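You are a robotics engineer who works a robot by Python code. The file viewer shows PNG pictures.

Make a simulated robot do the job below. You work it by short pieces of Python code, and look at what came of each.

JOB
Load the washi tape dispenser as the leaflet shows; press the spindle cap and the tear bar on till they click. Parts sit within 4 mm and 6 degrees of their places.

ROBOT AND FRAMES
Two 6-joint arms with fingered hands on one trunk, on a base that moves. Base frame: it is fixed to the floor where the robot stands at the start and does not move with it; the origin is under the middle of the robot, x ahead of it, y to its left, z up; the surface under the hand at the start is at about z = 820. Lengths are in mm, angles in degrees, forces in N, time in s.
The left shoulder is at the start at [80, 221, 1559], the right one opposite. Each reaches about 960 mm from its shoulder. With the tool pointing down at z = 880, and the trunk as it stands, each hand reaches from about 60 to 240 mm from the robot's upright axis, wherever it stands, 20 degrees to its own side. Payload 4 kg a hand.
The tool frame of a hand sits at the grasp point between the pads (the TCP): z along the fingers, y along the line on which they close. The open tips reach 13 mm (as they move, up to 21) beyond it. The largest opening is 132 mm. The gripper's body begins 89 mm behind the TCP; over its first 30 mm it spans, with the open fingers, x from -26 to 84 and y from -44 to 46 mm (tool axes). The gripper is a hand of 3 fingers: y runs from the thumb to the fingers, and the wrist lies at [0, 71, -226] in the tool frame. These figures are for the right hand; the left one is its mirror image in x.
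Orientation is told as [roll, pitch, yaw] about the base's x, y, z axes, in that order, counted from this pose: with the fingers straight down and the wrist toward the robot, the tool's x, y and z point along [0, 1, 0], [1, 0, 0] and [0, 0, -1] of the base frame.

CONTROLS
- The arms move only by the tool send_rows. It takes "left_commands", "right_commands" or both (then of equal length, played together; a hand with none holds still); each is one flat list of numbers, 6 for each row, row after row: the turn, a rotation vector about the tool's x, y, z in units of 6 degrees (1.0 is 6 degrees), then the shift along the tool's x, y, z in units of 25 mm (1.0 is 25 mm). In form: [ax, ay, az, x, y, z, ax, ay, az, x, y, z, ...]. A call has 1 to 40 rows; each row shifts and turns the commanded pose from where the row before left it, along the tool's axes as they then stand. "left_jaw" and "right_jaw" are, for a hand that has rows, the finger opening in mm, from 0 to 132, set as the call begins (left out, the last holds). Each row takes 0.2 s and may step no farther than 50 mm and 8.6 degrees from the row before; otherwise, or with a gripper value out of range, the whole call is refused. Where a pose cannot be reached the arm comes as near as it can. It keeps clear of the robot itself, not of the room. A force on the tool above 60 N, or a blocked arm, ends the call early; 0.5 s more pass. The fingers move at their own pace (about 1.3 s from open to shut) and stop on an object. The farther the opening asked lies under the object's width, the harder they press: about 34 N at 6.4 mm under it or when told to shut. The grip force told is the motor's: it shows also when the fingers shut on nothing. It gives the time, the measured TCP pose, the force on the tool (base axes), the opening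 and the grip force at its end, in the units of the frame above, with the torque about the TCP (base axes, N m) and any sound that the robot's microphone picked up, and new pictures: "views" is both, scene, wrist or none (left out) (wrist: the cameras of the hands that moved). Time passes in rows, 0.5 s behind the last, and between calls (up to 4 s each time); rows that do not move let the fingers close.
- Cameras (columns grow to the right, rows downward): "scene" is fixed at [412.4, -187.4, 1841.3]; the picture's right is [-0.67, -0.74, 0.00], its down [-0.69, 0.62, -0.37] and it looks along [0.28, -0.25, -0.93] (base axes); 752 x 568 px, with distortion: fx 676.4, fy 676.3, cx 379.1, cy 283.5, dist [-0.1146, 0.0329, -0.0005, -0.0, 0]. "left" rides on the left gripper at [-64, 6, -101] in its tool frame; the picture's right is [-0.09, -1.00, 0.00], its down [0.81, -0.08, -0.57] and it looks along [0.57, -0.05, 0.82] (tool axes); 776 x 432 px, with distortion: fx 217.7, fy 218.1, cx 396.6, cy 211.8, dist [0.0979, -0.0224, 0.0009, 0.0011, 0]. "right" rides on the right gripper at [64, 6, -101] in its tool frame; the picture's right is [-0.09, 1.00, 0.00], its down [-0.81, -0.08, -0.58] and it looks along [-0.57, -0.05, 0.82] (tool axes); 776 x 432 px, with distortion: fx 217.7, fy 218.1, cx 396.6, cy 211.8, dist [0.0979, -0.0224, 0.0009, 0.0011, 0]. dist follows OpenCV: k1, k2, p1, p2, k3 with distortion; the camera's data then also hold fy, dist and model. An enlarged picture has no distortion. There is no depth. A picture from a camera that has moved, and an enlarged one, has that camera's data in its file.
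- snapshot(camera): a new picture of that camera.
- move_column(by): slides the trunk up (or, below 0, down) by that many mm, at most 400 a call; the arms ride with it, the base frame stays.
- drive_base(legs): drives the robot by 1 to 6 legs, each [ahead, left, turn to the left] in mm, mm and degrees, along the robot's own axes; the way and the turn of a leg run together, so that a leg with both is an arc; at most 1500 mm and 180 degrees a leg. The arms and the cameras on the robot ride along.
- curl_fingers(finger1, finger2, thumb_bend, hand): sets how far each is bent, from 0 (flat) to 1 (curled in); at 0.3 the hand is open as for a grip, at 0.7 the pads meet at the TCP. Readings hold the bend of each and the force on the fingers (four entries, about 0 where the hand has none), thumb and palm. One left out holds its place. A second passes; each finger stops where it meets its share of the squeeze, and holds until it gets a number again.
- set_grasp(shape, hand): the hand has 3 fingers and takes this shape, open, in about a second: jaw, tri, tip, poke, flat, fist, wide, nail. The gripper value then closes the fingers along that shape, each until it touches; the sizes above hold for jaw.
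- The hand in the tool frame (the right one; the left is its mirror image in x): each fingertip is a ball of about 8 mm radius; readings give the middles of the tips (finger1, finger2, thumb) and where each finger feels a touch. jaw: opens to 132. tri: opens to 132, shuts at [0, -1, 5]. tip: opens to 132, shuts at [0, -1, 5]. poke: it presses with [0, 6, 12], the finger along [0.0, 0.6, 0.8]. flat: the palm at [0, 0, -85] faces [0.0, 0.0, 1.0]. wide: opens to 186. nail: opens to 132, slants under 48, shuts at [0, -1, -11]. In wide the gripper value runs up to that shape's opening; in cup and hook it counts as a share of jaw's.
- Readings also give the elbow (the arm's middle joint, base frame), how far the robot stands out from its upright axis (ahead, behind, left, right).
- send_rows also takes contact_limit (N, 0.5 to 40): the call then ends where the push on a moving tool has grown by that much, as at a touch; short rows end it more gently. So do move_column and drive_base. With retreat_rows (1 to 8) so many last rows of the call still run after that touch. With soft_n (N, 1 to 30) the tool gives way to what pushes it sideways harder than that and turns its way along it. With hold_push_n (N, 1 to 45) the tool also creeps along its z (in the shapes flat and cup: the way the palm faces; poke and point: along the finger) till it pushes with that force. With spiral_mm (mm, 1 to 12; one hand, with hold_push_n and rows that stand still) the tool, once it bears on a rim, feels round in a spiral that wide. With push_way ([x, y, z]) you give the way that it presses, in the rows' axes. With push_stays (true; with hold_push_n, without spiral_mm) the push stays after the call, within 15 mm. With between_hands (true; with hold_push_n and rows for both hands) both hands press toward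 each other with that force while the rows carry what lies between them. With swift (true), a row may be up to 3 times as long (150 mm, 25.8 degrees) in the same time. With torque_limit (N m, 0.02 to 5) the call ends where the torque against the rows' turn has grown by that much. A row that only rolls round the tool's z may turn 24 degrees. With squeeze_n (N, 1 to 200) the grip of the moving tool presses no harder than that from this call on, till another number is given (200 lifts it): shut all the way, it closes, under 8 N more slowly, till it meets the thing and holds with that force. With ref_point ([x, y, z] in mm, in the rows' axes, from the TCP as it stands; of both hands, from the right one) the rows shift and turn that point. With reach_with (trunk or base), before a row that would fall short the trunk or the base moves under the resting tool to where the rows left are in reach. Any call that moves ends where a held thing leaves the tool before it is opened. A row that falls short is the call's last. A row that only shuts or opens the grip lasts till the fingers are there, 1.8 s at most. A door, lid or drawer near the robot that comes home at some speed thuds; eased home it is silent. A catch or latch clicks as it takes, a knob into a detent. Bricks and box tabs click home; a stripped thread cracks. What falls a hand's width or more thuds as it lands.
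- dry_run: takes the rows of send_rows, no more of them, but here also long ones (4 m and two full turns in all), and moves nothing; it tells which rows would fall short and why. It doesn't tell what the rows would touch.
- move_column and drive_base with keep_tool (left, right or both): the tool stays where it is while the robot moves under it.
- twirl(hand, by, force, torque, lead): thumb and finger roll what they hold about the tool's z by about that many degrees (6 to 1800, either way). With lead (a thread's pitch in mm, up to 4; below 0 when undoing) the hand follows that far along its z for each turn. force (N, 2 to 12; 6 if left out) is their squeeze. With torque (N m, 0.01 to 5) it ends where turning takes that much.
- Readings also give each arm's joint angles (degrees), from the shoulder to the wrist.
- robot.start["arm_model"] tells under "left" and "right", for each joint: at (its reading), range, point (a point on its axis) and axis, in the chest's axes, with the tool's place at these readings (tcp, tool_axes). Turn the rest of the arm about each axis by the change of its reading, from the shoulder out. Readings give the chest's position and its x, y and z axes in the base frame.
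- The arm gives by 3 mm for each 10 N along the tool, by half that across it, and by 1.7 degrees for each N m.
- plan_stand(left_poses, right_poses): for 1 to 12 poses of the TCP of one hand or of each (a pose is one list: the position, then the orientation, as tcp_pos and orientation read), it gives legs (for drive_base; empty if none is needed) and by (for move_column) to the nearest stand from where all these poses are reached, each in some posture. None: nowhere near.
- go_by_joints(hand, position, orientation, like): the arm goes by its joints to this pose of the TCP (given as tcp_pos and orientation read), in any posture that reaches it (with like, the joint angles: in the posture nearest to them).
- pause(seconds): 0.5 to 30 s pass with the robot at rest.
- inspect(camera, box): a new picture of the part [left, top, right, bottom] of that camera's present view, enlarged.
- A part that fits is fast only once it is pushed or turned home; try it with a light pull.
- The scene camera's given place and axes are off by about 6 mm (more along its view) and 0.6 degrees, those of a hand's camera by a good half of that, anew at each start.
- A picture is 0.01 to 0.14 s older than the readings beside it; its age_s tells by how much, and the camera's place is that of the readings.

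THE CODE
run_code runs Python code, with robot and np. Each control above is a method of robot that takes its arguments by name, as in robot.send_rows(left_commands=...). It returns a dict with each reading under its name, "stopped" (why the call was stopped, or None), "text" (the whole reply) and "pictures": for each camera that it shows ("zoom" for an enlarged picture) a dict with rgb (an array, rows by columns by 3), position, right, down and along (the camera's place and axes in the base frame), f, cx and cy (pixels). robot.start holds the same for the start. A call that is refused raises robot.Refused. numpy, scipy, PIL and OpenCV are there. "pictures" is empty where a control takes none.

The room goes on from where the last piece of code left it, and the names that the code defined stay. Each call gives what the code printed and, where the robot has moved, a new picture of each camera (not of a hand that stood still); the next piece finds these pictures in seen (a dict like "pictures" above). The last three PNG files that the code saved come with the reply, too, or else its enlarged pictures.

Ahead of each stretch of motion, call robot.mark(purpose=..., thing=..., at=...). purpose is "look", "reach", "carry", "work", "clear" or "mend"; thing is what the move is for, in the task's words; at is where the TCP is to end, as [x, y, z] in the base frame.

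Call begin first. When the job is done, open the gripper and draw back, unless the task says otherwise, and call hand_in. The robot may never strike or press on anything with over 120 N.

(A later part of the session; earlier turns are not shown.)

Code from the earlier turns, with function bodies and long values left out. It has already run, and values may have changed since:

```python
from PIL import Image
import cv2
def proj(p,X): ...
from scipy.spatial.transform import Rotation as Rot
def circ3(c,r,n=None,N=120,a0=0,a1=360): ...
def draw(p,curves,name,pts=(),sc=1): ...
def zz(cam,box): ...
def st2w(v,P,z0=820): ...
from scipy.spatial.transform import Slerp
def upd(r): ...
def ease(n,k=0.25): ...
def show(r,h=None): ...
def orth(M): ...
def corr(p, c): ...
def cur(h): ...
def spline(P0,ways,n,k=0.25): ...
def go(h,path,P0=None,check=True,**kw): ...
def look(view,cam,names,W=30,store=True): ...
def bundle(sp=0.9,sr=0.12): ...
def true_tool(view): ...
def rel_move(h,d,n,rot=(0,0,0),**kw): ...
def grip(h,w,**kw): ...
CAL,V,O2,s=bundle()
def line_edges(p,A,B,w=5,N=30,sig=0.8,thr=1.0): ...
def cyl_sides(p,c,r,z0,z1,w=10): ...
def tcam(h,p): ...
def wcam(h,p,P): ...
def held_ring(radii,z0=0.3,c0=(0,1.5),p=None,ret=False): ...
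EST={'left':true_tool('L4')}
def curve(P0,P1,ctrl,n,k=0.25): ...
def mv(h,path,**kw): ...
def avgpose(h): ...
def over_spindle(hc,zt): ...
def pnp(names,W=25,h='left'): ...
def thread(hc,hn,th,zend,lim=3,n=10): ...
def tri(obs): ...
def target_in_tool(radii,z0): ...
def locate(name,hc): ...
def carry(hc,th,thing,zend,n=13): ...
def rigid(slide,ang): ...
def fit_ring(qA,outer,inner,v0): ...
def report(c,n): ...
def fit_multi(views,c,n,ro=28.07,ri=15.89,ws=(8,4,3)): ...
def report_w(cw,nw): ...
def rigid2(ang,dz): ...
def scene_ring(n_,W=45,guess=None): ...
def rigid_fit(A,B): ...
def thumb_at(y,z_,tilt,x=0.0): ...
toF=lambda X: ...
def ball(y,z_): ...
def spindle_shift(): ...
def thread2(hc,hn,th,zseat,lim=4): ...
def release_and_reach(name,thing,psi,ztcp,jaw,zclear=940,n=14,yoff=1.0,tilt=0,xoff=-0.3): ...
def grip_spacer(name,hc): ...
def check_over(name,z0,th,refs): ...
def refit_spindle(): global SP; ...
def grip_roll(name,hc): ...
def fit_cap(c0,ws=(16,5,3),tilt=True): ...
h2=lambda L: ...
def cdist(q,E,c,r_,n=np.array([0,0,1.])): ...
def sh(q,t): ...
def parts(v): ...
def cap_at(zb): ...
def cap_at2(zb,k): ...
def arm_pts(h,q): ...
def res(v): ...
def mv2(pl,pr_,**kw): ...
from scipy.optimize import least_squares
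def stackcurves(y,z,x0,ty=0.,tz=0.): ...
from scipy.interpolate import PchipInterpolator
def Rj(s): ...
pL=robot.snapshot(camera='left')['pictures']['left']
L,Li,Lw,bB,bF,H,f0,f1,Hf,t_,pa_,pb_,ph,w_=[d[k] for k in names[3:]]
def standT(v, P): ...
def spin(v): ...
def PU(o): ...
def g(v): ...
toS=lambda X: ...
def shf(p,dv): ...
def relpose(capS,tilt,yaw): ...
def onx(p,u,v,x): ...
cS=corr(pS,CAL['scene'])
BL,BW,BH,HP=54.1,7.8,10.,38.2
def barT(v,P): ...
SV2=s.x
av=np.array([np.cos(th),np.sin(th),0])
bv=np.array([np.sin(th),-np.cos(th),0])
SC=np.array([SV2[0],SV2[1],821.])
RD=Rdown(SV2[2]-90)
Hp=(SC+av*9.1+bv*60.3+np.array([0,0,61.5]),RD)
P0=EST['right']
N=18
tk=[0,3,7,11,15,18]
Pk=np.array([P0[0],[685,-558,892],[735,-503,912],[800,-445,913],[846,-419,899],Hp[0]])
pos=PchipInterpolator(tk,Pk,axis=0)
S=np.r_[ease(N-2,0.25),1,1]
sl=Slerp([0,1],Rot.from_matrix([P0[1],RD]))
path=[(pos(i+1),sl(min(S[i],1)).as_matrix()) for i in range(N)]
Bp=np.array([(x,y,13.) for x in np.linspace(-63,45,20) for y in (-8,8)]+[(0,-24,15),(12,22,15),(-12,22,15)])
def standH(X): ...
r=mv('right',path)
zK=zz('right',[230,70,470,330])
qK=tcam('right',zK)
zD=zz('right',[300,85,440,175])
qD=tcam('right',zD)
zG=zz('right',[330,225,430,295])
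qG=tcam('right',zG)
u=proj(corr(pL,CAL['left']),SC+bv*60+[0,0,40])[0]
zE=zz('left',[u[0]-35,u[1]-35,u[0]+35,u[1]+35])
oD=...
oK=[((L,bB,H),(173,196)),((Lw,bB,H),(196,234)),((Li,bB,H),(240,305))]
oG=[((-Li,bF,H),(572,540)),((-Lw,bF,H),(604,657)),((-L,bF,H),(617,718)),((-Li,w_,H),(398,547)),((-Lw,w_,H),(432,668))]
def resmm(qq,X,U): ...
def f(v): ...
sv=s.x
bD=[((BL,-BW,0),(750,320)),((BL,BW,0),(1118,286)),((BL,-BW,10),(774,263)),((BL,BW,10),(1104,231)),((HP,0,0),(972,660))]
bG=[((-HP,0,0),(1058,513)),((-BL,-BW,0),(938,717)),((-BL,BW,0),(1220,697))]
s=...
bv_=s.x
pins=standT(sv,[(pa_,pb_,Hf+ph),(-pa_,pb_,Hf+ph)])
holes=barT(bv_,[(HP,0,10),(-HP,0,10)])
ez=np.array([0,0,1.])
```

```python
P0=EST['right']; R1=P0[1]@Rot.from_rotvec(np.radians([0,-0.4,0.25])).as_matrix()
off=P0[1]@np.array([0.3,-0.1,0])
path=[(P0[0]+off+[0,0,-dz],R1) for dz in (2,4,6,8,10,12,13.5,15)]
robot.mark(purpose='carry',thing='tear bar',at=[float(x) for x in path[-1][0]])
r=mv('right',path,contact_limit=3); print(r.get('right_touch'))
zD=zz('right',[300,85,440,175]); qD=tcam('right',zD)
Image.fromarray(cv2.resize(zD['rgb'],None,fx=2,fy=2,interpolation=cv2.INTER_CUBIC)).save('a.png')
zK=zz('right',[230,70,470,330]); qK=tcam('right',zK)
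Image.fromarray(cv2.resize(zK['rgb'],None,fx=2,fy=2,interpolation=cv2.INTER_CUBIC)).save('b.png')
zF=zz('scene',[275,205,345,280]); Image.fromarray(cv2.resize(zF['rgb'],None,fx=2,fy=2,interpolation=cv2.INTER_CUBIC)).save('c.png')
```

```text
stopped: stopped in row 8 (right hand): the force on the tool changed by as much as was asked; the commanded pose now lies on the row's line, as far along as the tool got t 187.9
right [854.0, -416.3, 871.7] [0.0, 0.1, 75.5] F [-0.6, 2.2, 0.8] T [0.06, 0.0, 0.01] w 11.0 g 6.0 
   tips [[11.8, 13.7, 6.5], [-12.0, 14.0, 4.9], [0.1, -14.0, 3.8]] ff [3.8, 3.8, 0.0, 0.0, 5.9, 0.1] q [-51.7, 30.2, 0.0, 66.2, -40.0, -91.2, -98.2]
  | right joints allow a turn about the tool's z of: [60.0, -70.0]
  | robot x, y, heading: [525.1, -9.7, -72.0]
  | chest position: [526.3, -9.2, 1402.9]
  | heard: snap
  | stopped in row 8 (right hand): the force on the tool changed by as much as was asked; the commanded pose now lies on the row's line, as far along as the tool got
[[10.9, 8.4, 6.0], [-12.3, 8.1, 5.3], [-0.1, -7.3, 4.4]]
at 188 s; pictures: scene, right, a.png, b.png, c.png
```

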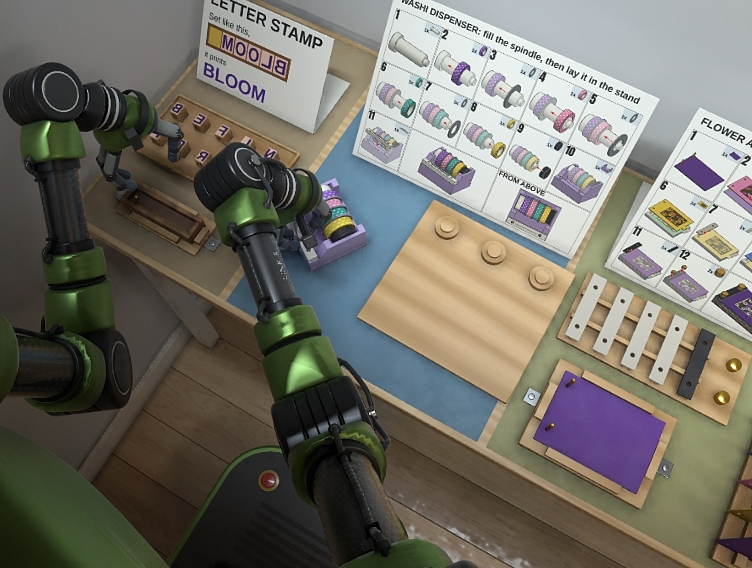

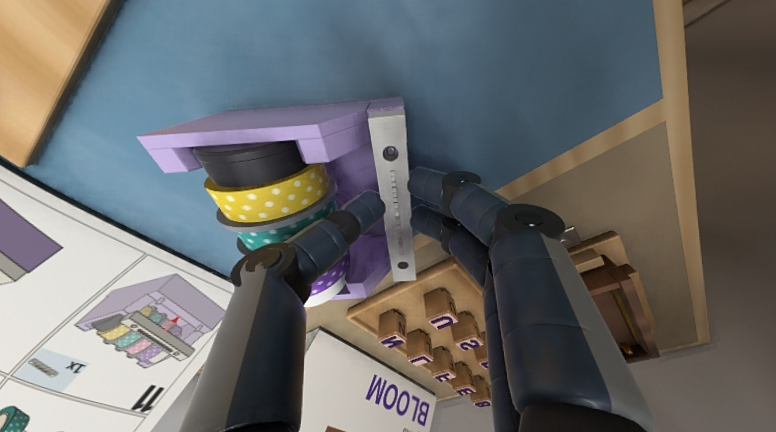

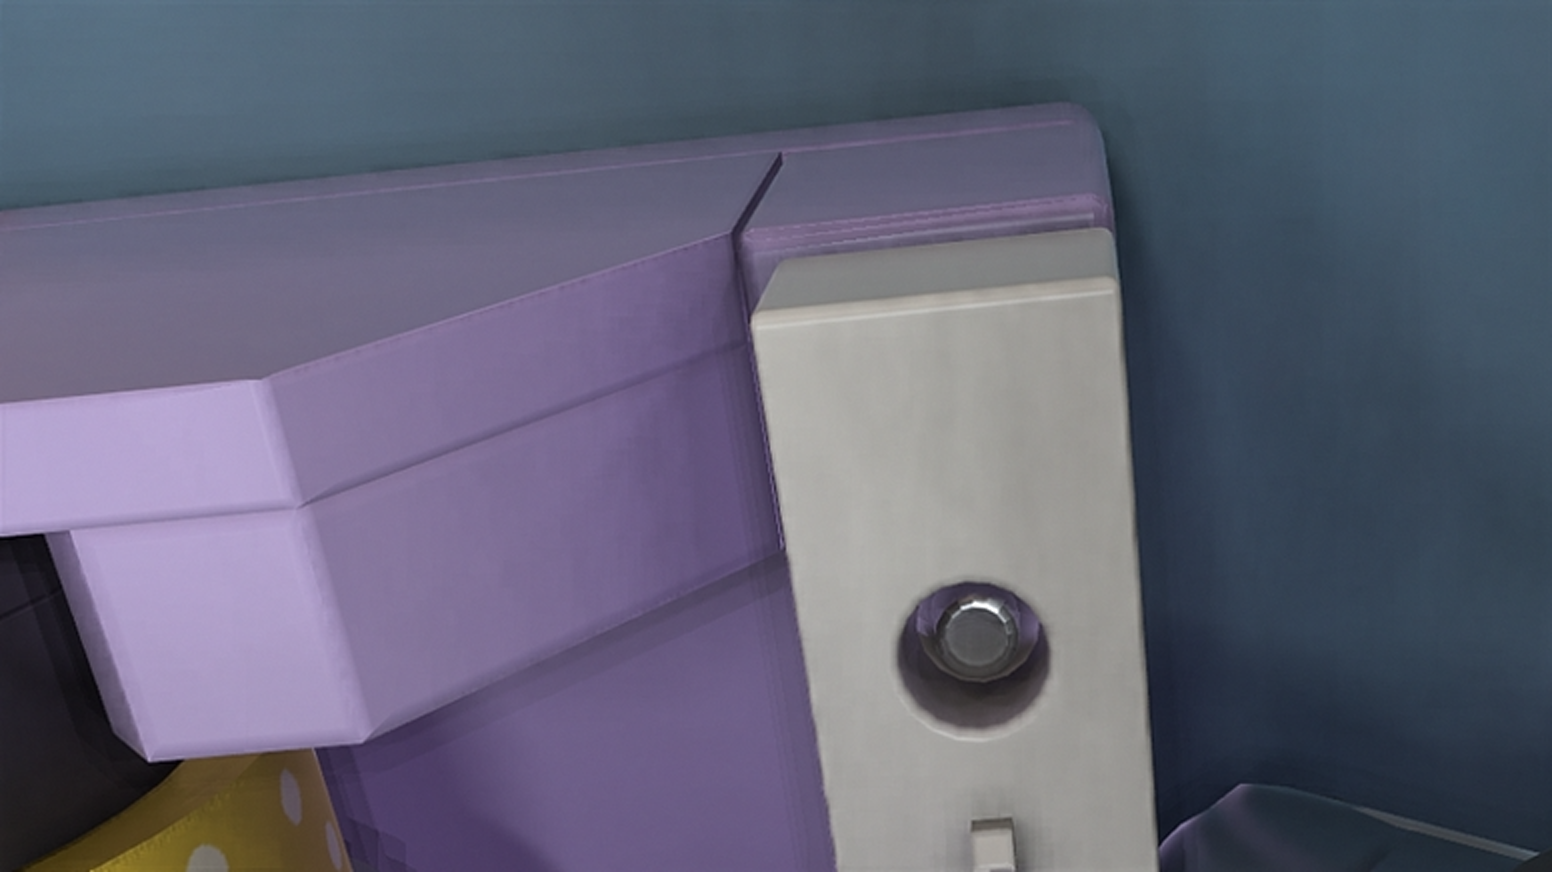

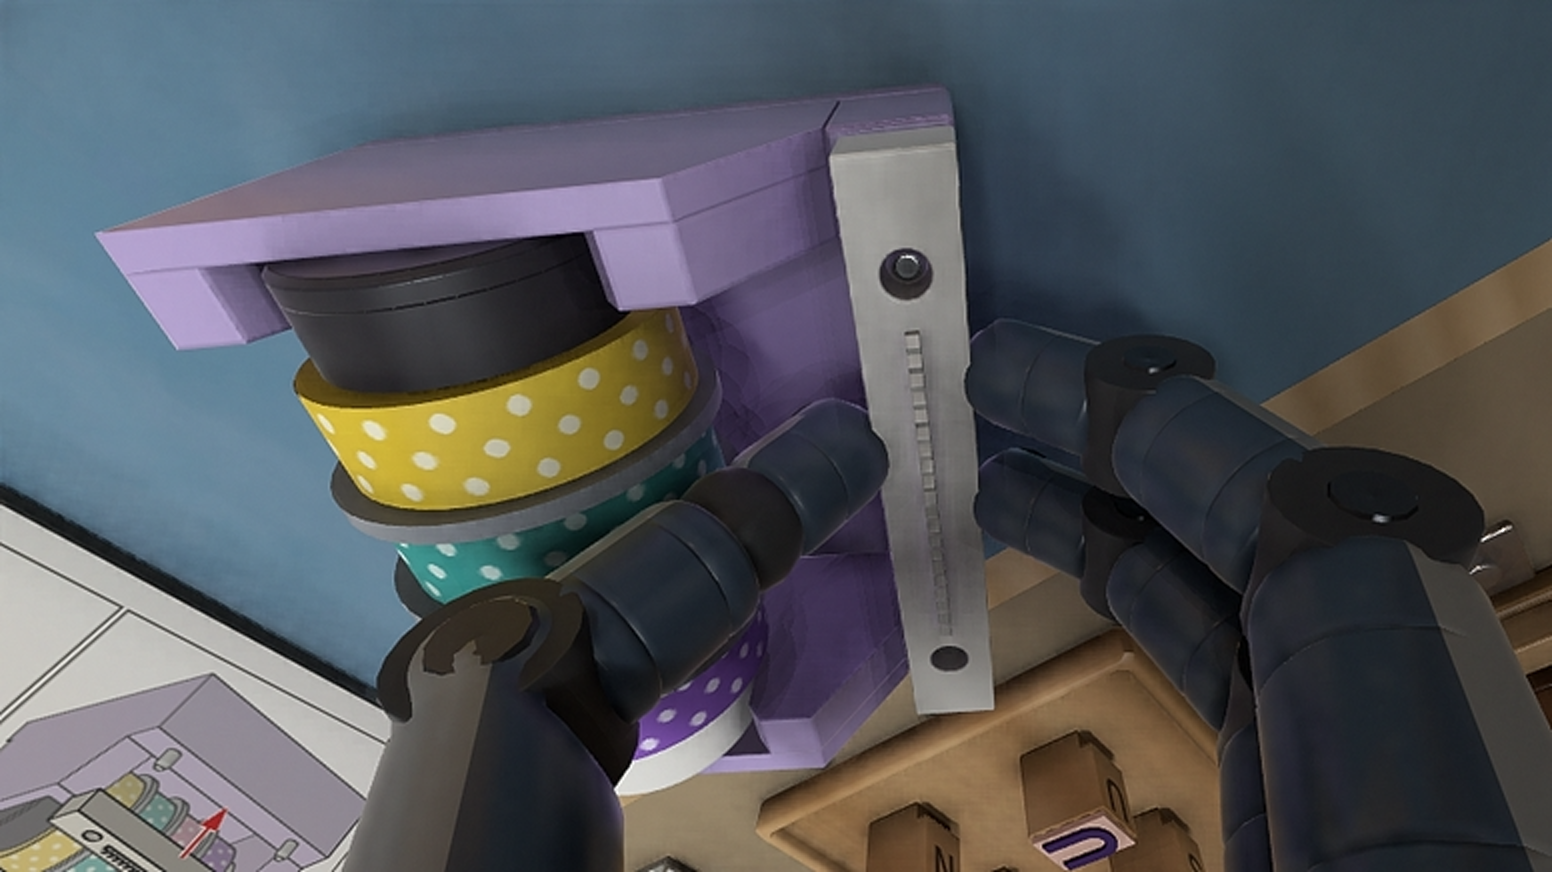

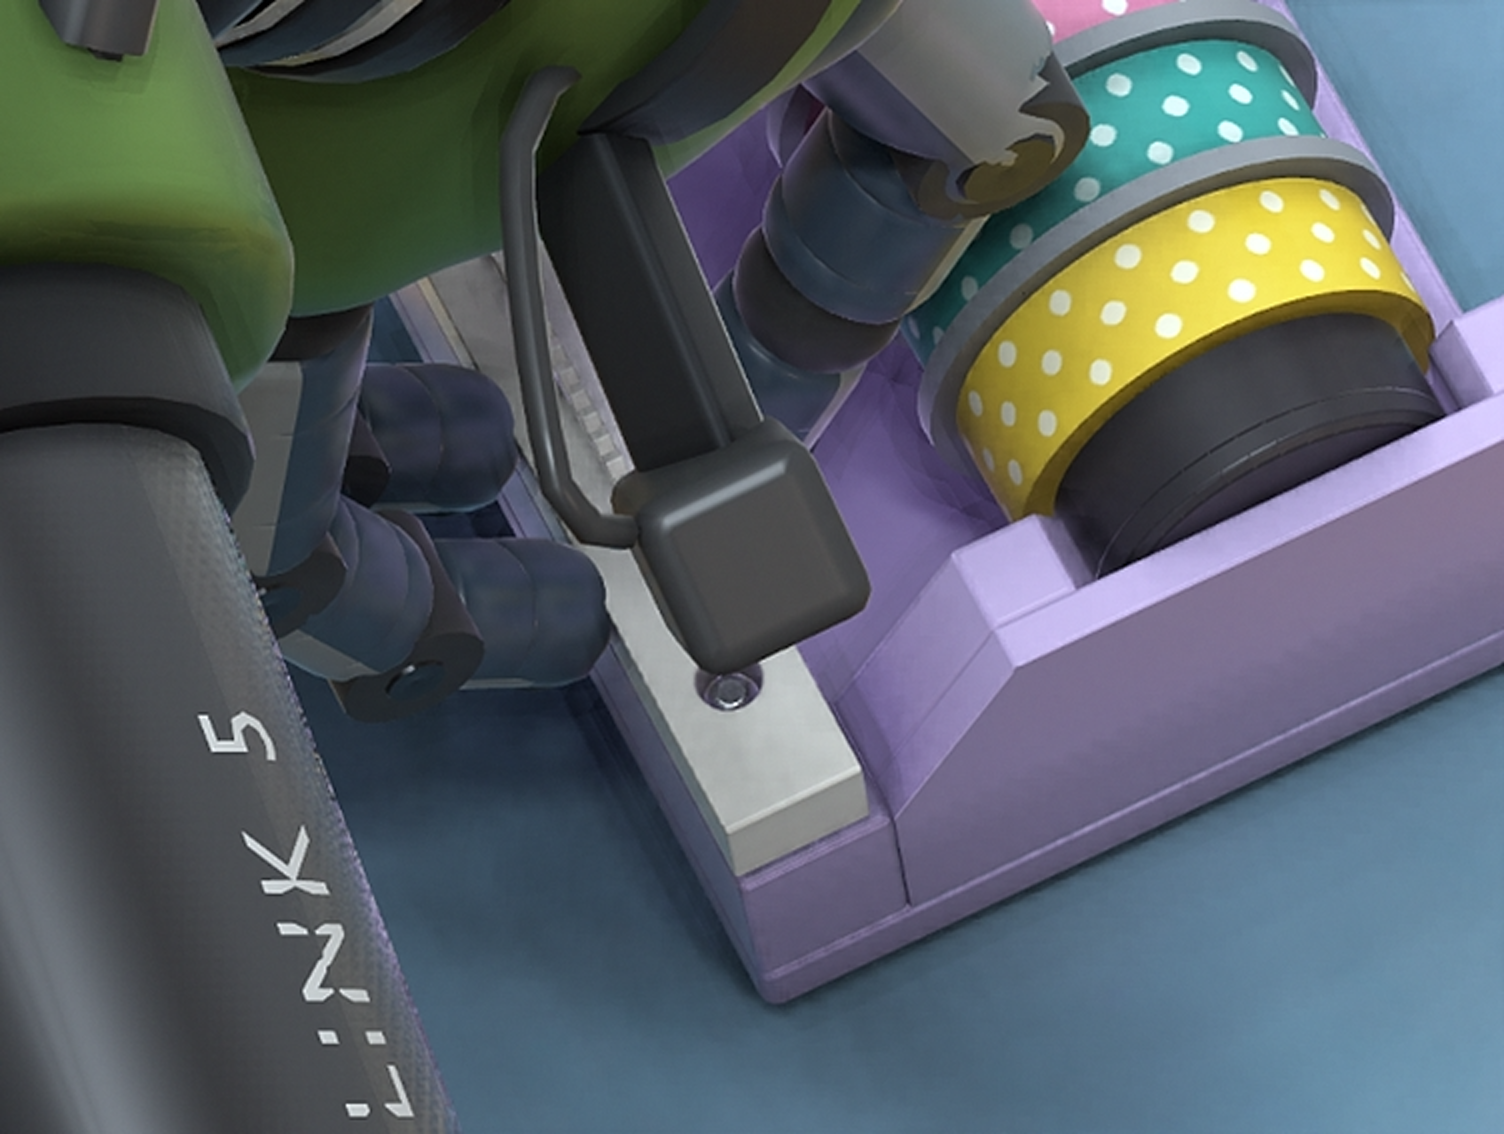

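```python
zG=zz('right',[330,235,430,305]); qG=tcam('right',zG)
Image.fromarray(cv2.resize(zG['rgb'],None,fx=2,fy=2,interpolation=cv2.INTER_CUBIC)).save('b.png')
print(r['text'][-900:])
```

```text
0.0, 0.01]
right_width: 11.0
right_gripper_force: 6.0
right_shape: jaw
right_bend: [0.66, 0.66, 0.67]
right_finger forces: [3.8, 3.8, 0.0, 0.0, 5.9, 0.1]
right_fingertips: [[11.8, 13.7, 6.5], [-12.0, 14.0, 4.9], [0.1, -14.0, 3.8]]
right_touch: [[10.9, 8.4, 6.0], [-12.3, 8.1, 5.3], [-0.1, -7.3, 4.4]]
right_joint angles: [-51.7, 30.2, 0.0, 66.2, -40.0, -91.2, -98.2]
right_elbow: [546.2, -228.1, 1096.2]
right joints allow a turn about the tool's z of: [60.0, -70.0]
trunk travel left (down, up): [-655.0, 185.0]
robot x, y, heading: [525.1, -9.7, -72.0]
stands out: [548.0, 290.0, 515.0, 319.0]
chest position: [526.3, -9.2, 1402.9]
chest axes: [[0.3131, -0.9497, -0.0018], [0.9497, 0.3131, -0.0016], [0.0021, -0.0012, 1.0]]
heard: snap
stopped in row 8 (right hand): the force on the tool changed by as much as was asked; the commanded pose now lies on the row's line, as far along as the tool got
at 188 s; pictures: b.png
```

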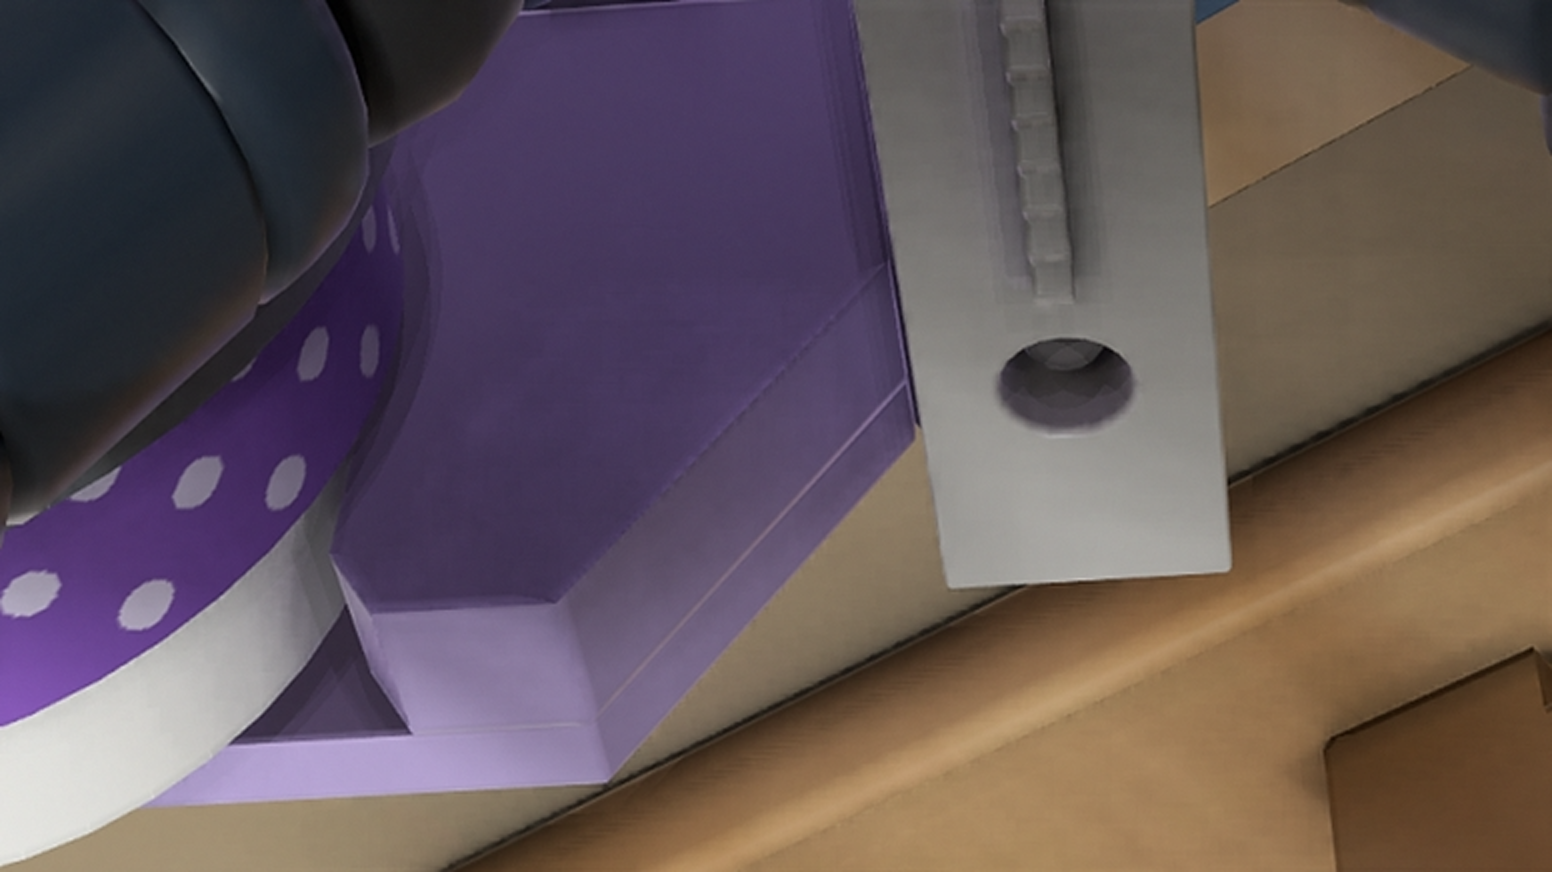

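```python
oD=[((L,bF,H),(263,378)),((Lw,bF,H),(302,505)),((Li,bF,H),(366,742)),((L,f0,Hf),(733,231)),((L,f1,Hf),(1107,194)),((Lw,w_,H),(68,531)),((Li,w_,H),(150,761)),((pa_,pb_,Hf+ph),(976,639))]
oK=[((L,bB,H),(95,234)),((Lw,bB,H),(125,274)),((Li,bB,H),(178,350))]
oG=[((-Li,bF,H),(556,602)),((-Lw,bF,H),(594,722)),((-L,bF,H),(608,783)),((-Li,w_,H),(371,611)),((-Lw,w_,H),(410,733)),((-L,f0,Hf),(915,432))]
def f(v): return np.r_[np.concatenate([resmm(qq,standT(v,PU(o)[0]),PU(o)[1]) for qq,o in ((qD,oD),(qK,oK),(qG,oG))]),v[3:5]*0.5]
s=least_squares(f,[-9,-60,48,0,0,0.]); sv=s.x; print('stand',sv,np.round(s.fun,2))
bD=[((BL,-BW,0),(750,319)),((BL,BW,0),(1118,283)),((BL,-BW,10),(779,261)),((BL,BW,10),(1111,228)),((HP,0,0),(973,660))]
bG=[((-HP,0,0),(1067,387)),((-BL,-BW,0),(947,589)),((-BL,BW,0),(1232,572))]
s=least_squares(lambda v:np.concatenate([resmm(qq,barT(v,PU(o)[0]),PU(o)[1]) for qq,o in ((qD,bD),(qG,bG))]),[-9,0,3,0,0,0.]); bv_=s.x; print('bar',bv_,np.round(s.fun,2))
Rs=Rot.from_rotvec(np.radians(sv[3:6])).as_matrix()
print('bar top holes in stand coords',toS(barT(bv_,[(HP,0,0),(-HP,0,0)])),'wall top',Hf)
cF=corr(zF,CAL['scene'])
for hh in (43,44,45,46): print(hh,np.round(proj(cF,st2w(SV2,[(BL,pb_+BW,hh),(BL,pb_-BW,hh),(BL,pb_+BW,hh-10),(HP,pb_,hh)],821))*2+.5).tolist())
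print(np.round(proj(cF,st2w(SV2,[(L,f1,Hf),(L,f0,Hf),(L,bF,H),(pa_,pb_,Hf+ph)],821))*2+.5).tolist())
```

```text
stand [ -9.48 -59.76  47.65   0.1   -0.44  -0.04] [ 0.21  0.23  0.01  0.07  0.02 -0.26  0.27  0.22 -0.14  0.23 -0.23 -0.09 -0.43 -0.22  0.26 -0.06  0.18  0.22 -0.15  0.11 -0.2  -0.3   0.27 -0.    0.02 -0.05
  0.1  -0.39 -0.23  0.13 -0.15 -0.07  0.25  0.19  0.05 -0.22]
bar [-8.81  0.74  1.87 -0.56  0.26 -0.15] [ 0.   -0.17 -0.01 -0.17 -0.18  0.16  0.12  0.13  0.07  0.06  0.01  0.06  0.14 -0.12 -0.15  0.05]
bar top holes in stand coords [[ 38.47  60.35  46.36]
 [-37.92  60.49  45.42]] wall top 32.931245542223444
43 [[729.0, 841.0], [862.0, 778.0], [738.0, 880.0], [730.0, 689.0]]
44 [[728.0, 837.0], [861.0, 774.0], [737.0, 876.0], [729.0, 685.0]]
45 [[727.0, 834.0], [861.0, 771.0], [736.0, 872.0], [729.0, 681.0]]
46 [[726.0, 830.0], [860.0, 767.0], [735.0, 868.0], [728.0, 677.0]]
[[746.0, 887.0], [893.0, 818.0], [1016.0, 666.0], [731.0, 691.0]]
at 188 s; pictures: none, as the robot has not moved
```

```python
u=proj(cS,st2w(SV2,[L,pb_,38],821))[0]
zM=zz('scene',[u[0]-12,u[1]-12,u[0]+12,u[1]+12]); Image.fromarray(cv2.resize(zM['rgb'],None,fx=2,fy=2,interpolation=cv2.INTER_CUBIC)).save('a.png')
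zN=zz('right',[355,95,420,135]); Image.fromarray(cv2.resize(zN['rgb'],None,fx=2,fy=2,interpolation=cv2.INTER_CUBIC)).save('b.png')
zO=zz('left',[440,255,560,345]); Image.fromarray(cv2.resize(zO['rgb'],None,fx=2,fy=2,interpolation=cv2.INTER_CUBIC)).save('c.png')
```

```text
at 188 s; pictures: a.png, b.png, c.png
```

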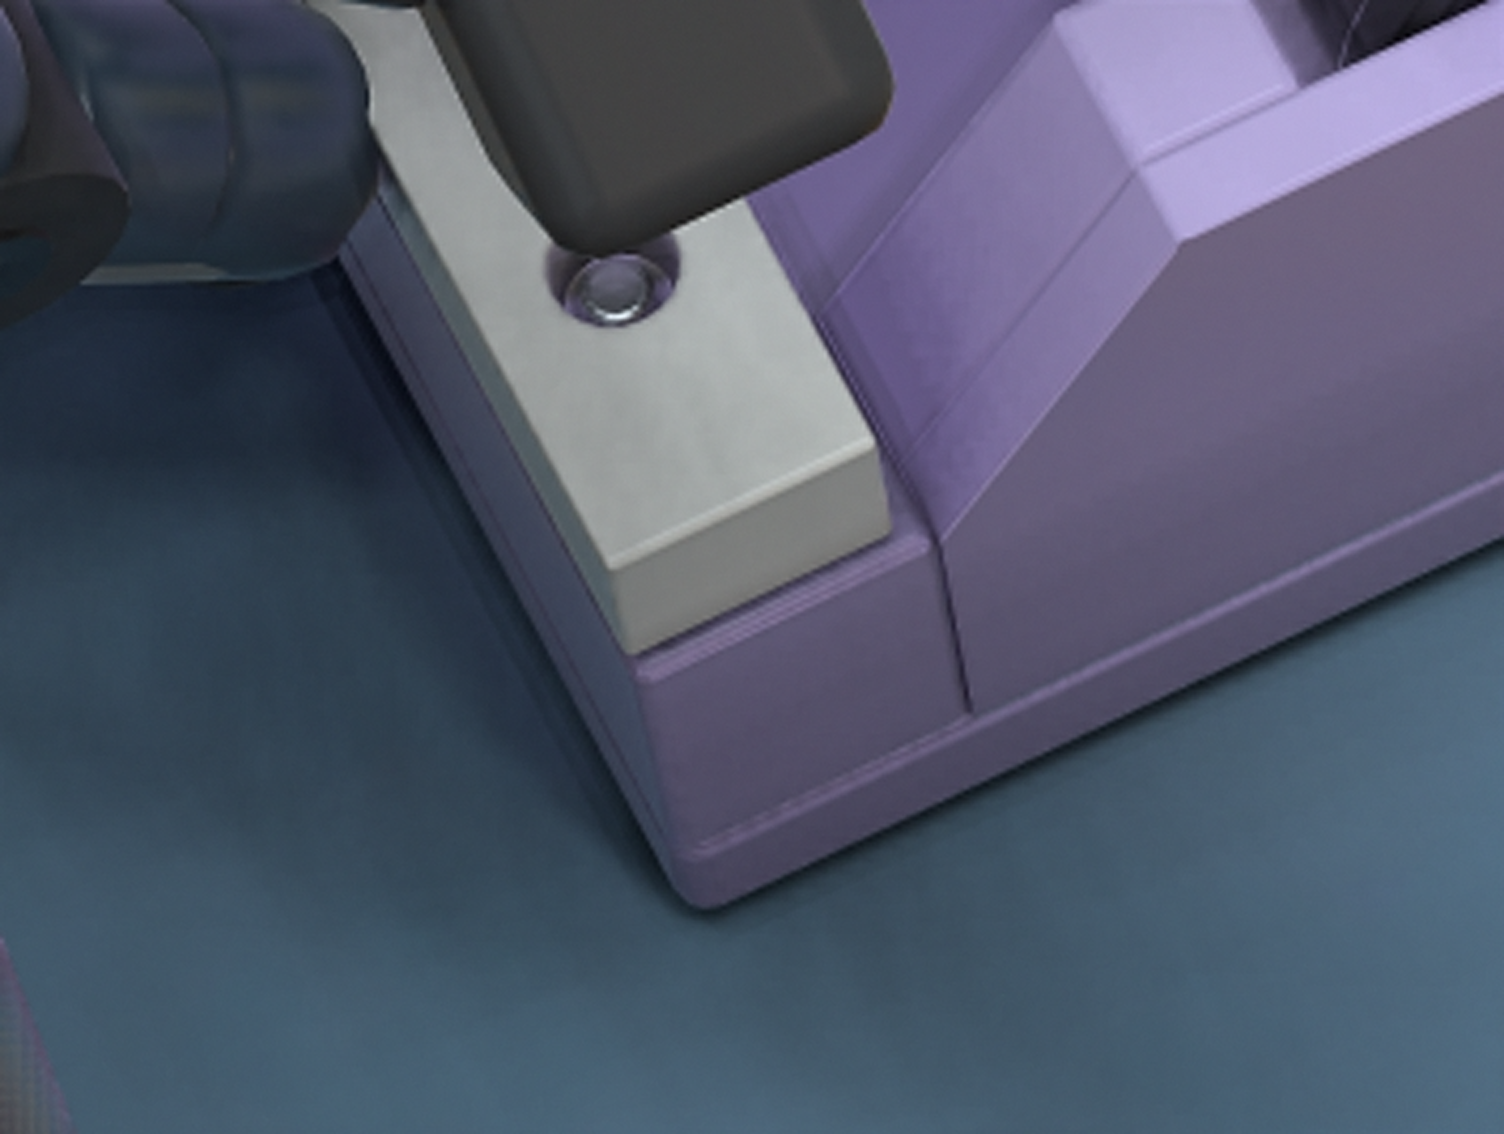

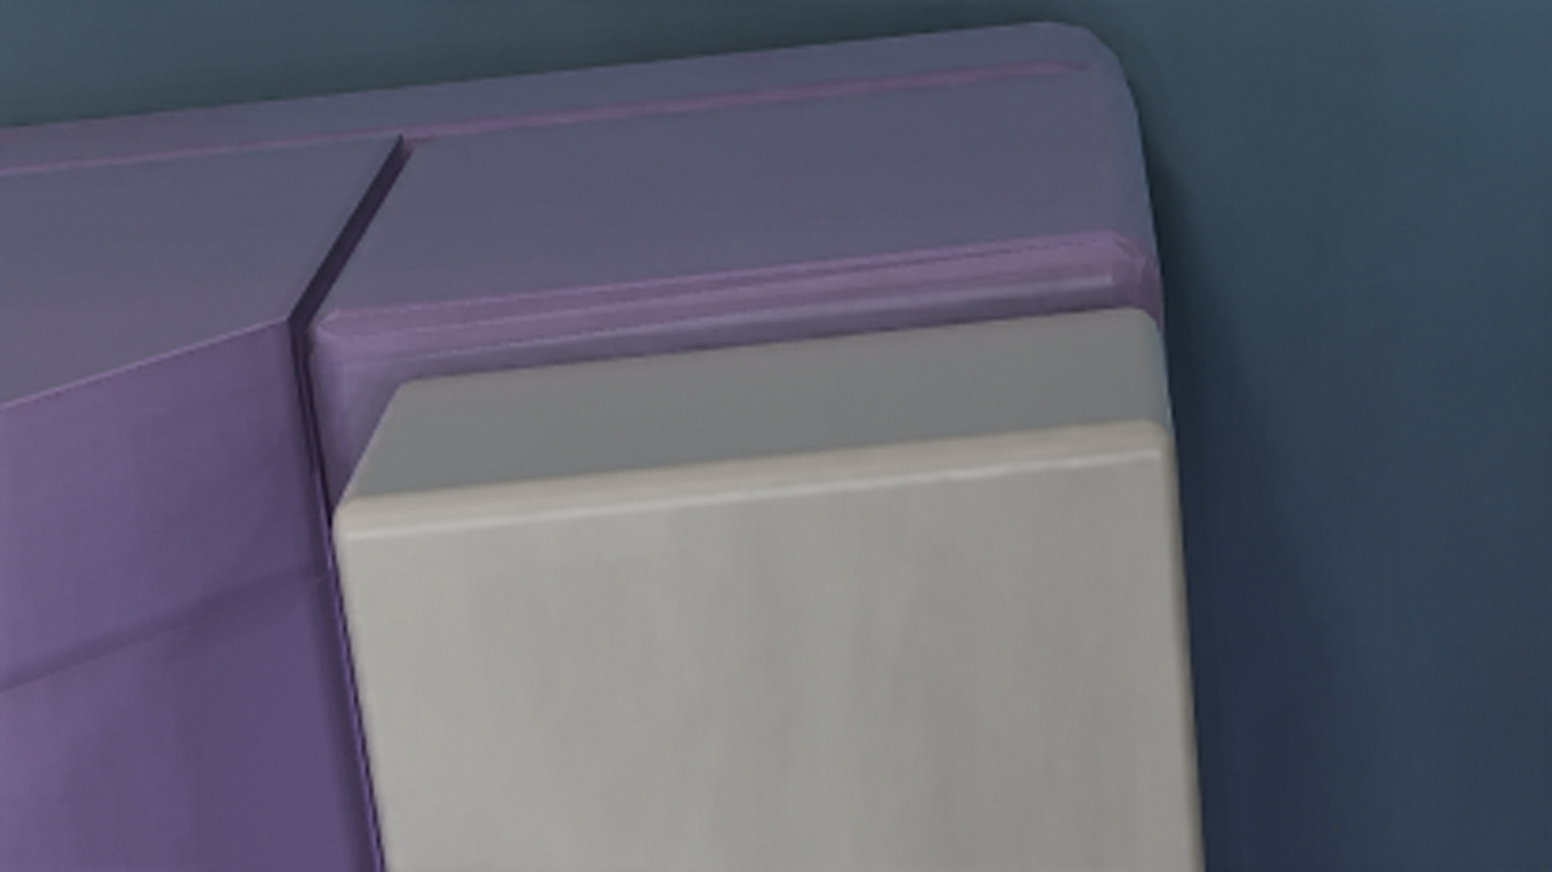

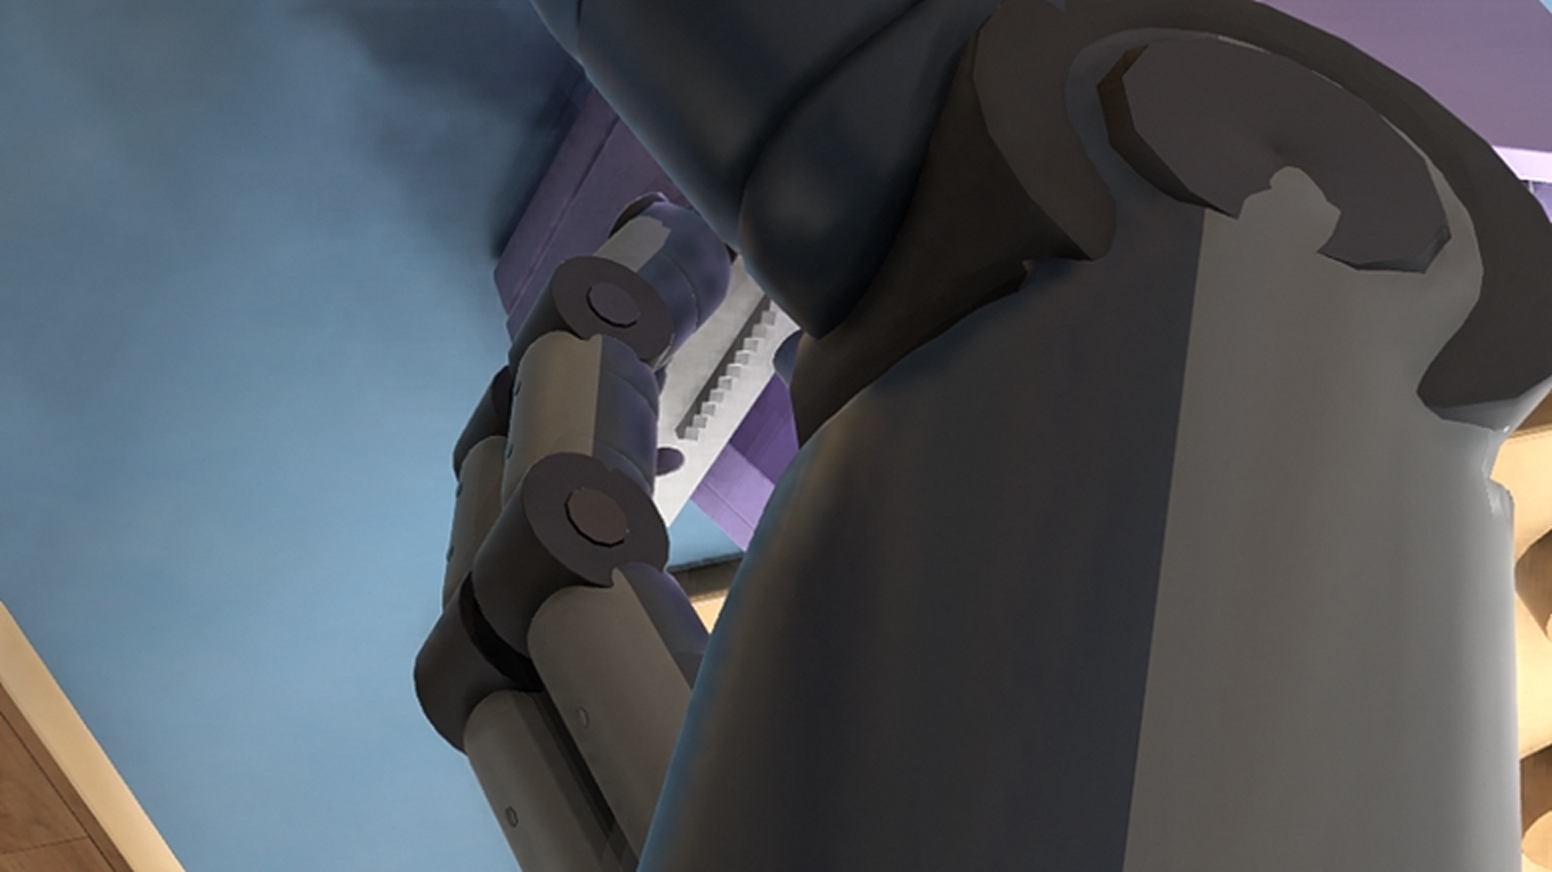

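```python
robot.mark(purpose='work',thing='tear bar',at=[float(x) for x in EST['right'][0]])
r=upd(robot.send_rows(right_commands=[0.]*6*5,hold_push_n=9)); show(r,'right'); print(r.get('right_touch'))
zD2=zz('right',[300,85,440,175]); zG2=zz('right',[330,235,430,305])
Image.fromarray(cv2.resize(zD2['rgb'],None,fx=2,fy=2,interpolation=cv2.INTER_CUBIC)).save('a.png')
Image.fromarray(cv2.resize(zG2['rgb'],None,fx=2,fy=2,interpolation=cv2.INTER_CUBIC)).save('b.png')
zM2=zz('scene',[u[0]-12,u[1]-12,u[0]+12,u[1]+12]); Image.fromarray(cv2.resize(zM2['rgb'],None,fx=2,fy=2,interpolation=cv2.INTER_CUBIC)).save('c.png')
```

```text
stopped: None t 189.0
right [853.9, -417.1, 869.4] [-0.1, 0.1, 75.5] F [-2.2, 3.9, 9.4] T [0.04, 0.04, 0.03] w 11.2 g 6.0 
   tips [[11.8, 13.7, 6.5], [-12.0, 14.0, 4.9], [0.1, -14.0, 3.8]] ff [4.9, 4.8, 0.0, 0.0, 6.8, 0.0] q [-51.6, 30.3, 0.0, 65.7, -40.0, -90.8, -97.9]
  | right joints allow a turn about the tool's z of: [270.0, -70.0]
  | robot x, y, heading: [525.1, -9.6, -72.0]
  | chest position: [525.2, -9.0, 1403.3]
[[11.3, 8.7, 5.9], [-11.5, 8.9, 5.4], [-0.5, -6.6, 4.6]]
at 189 s; pictures: scene, a.png, b.png, c.png
```

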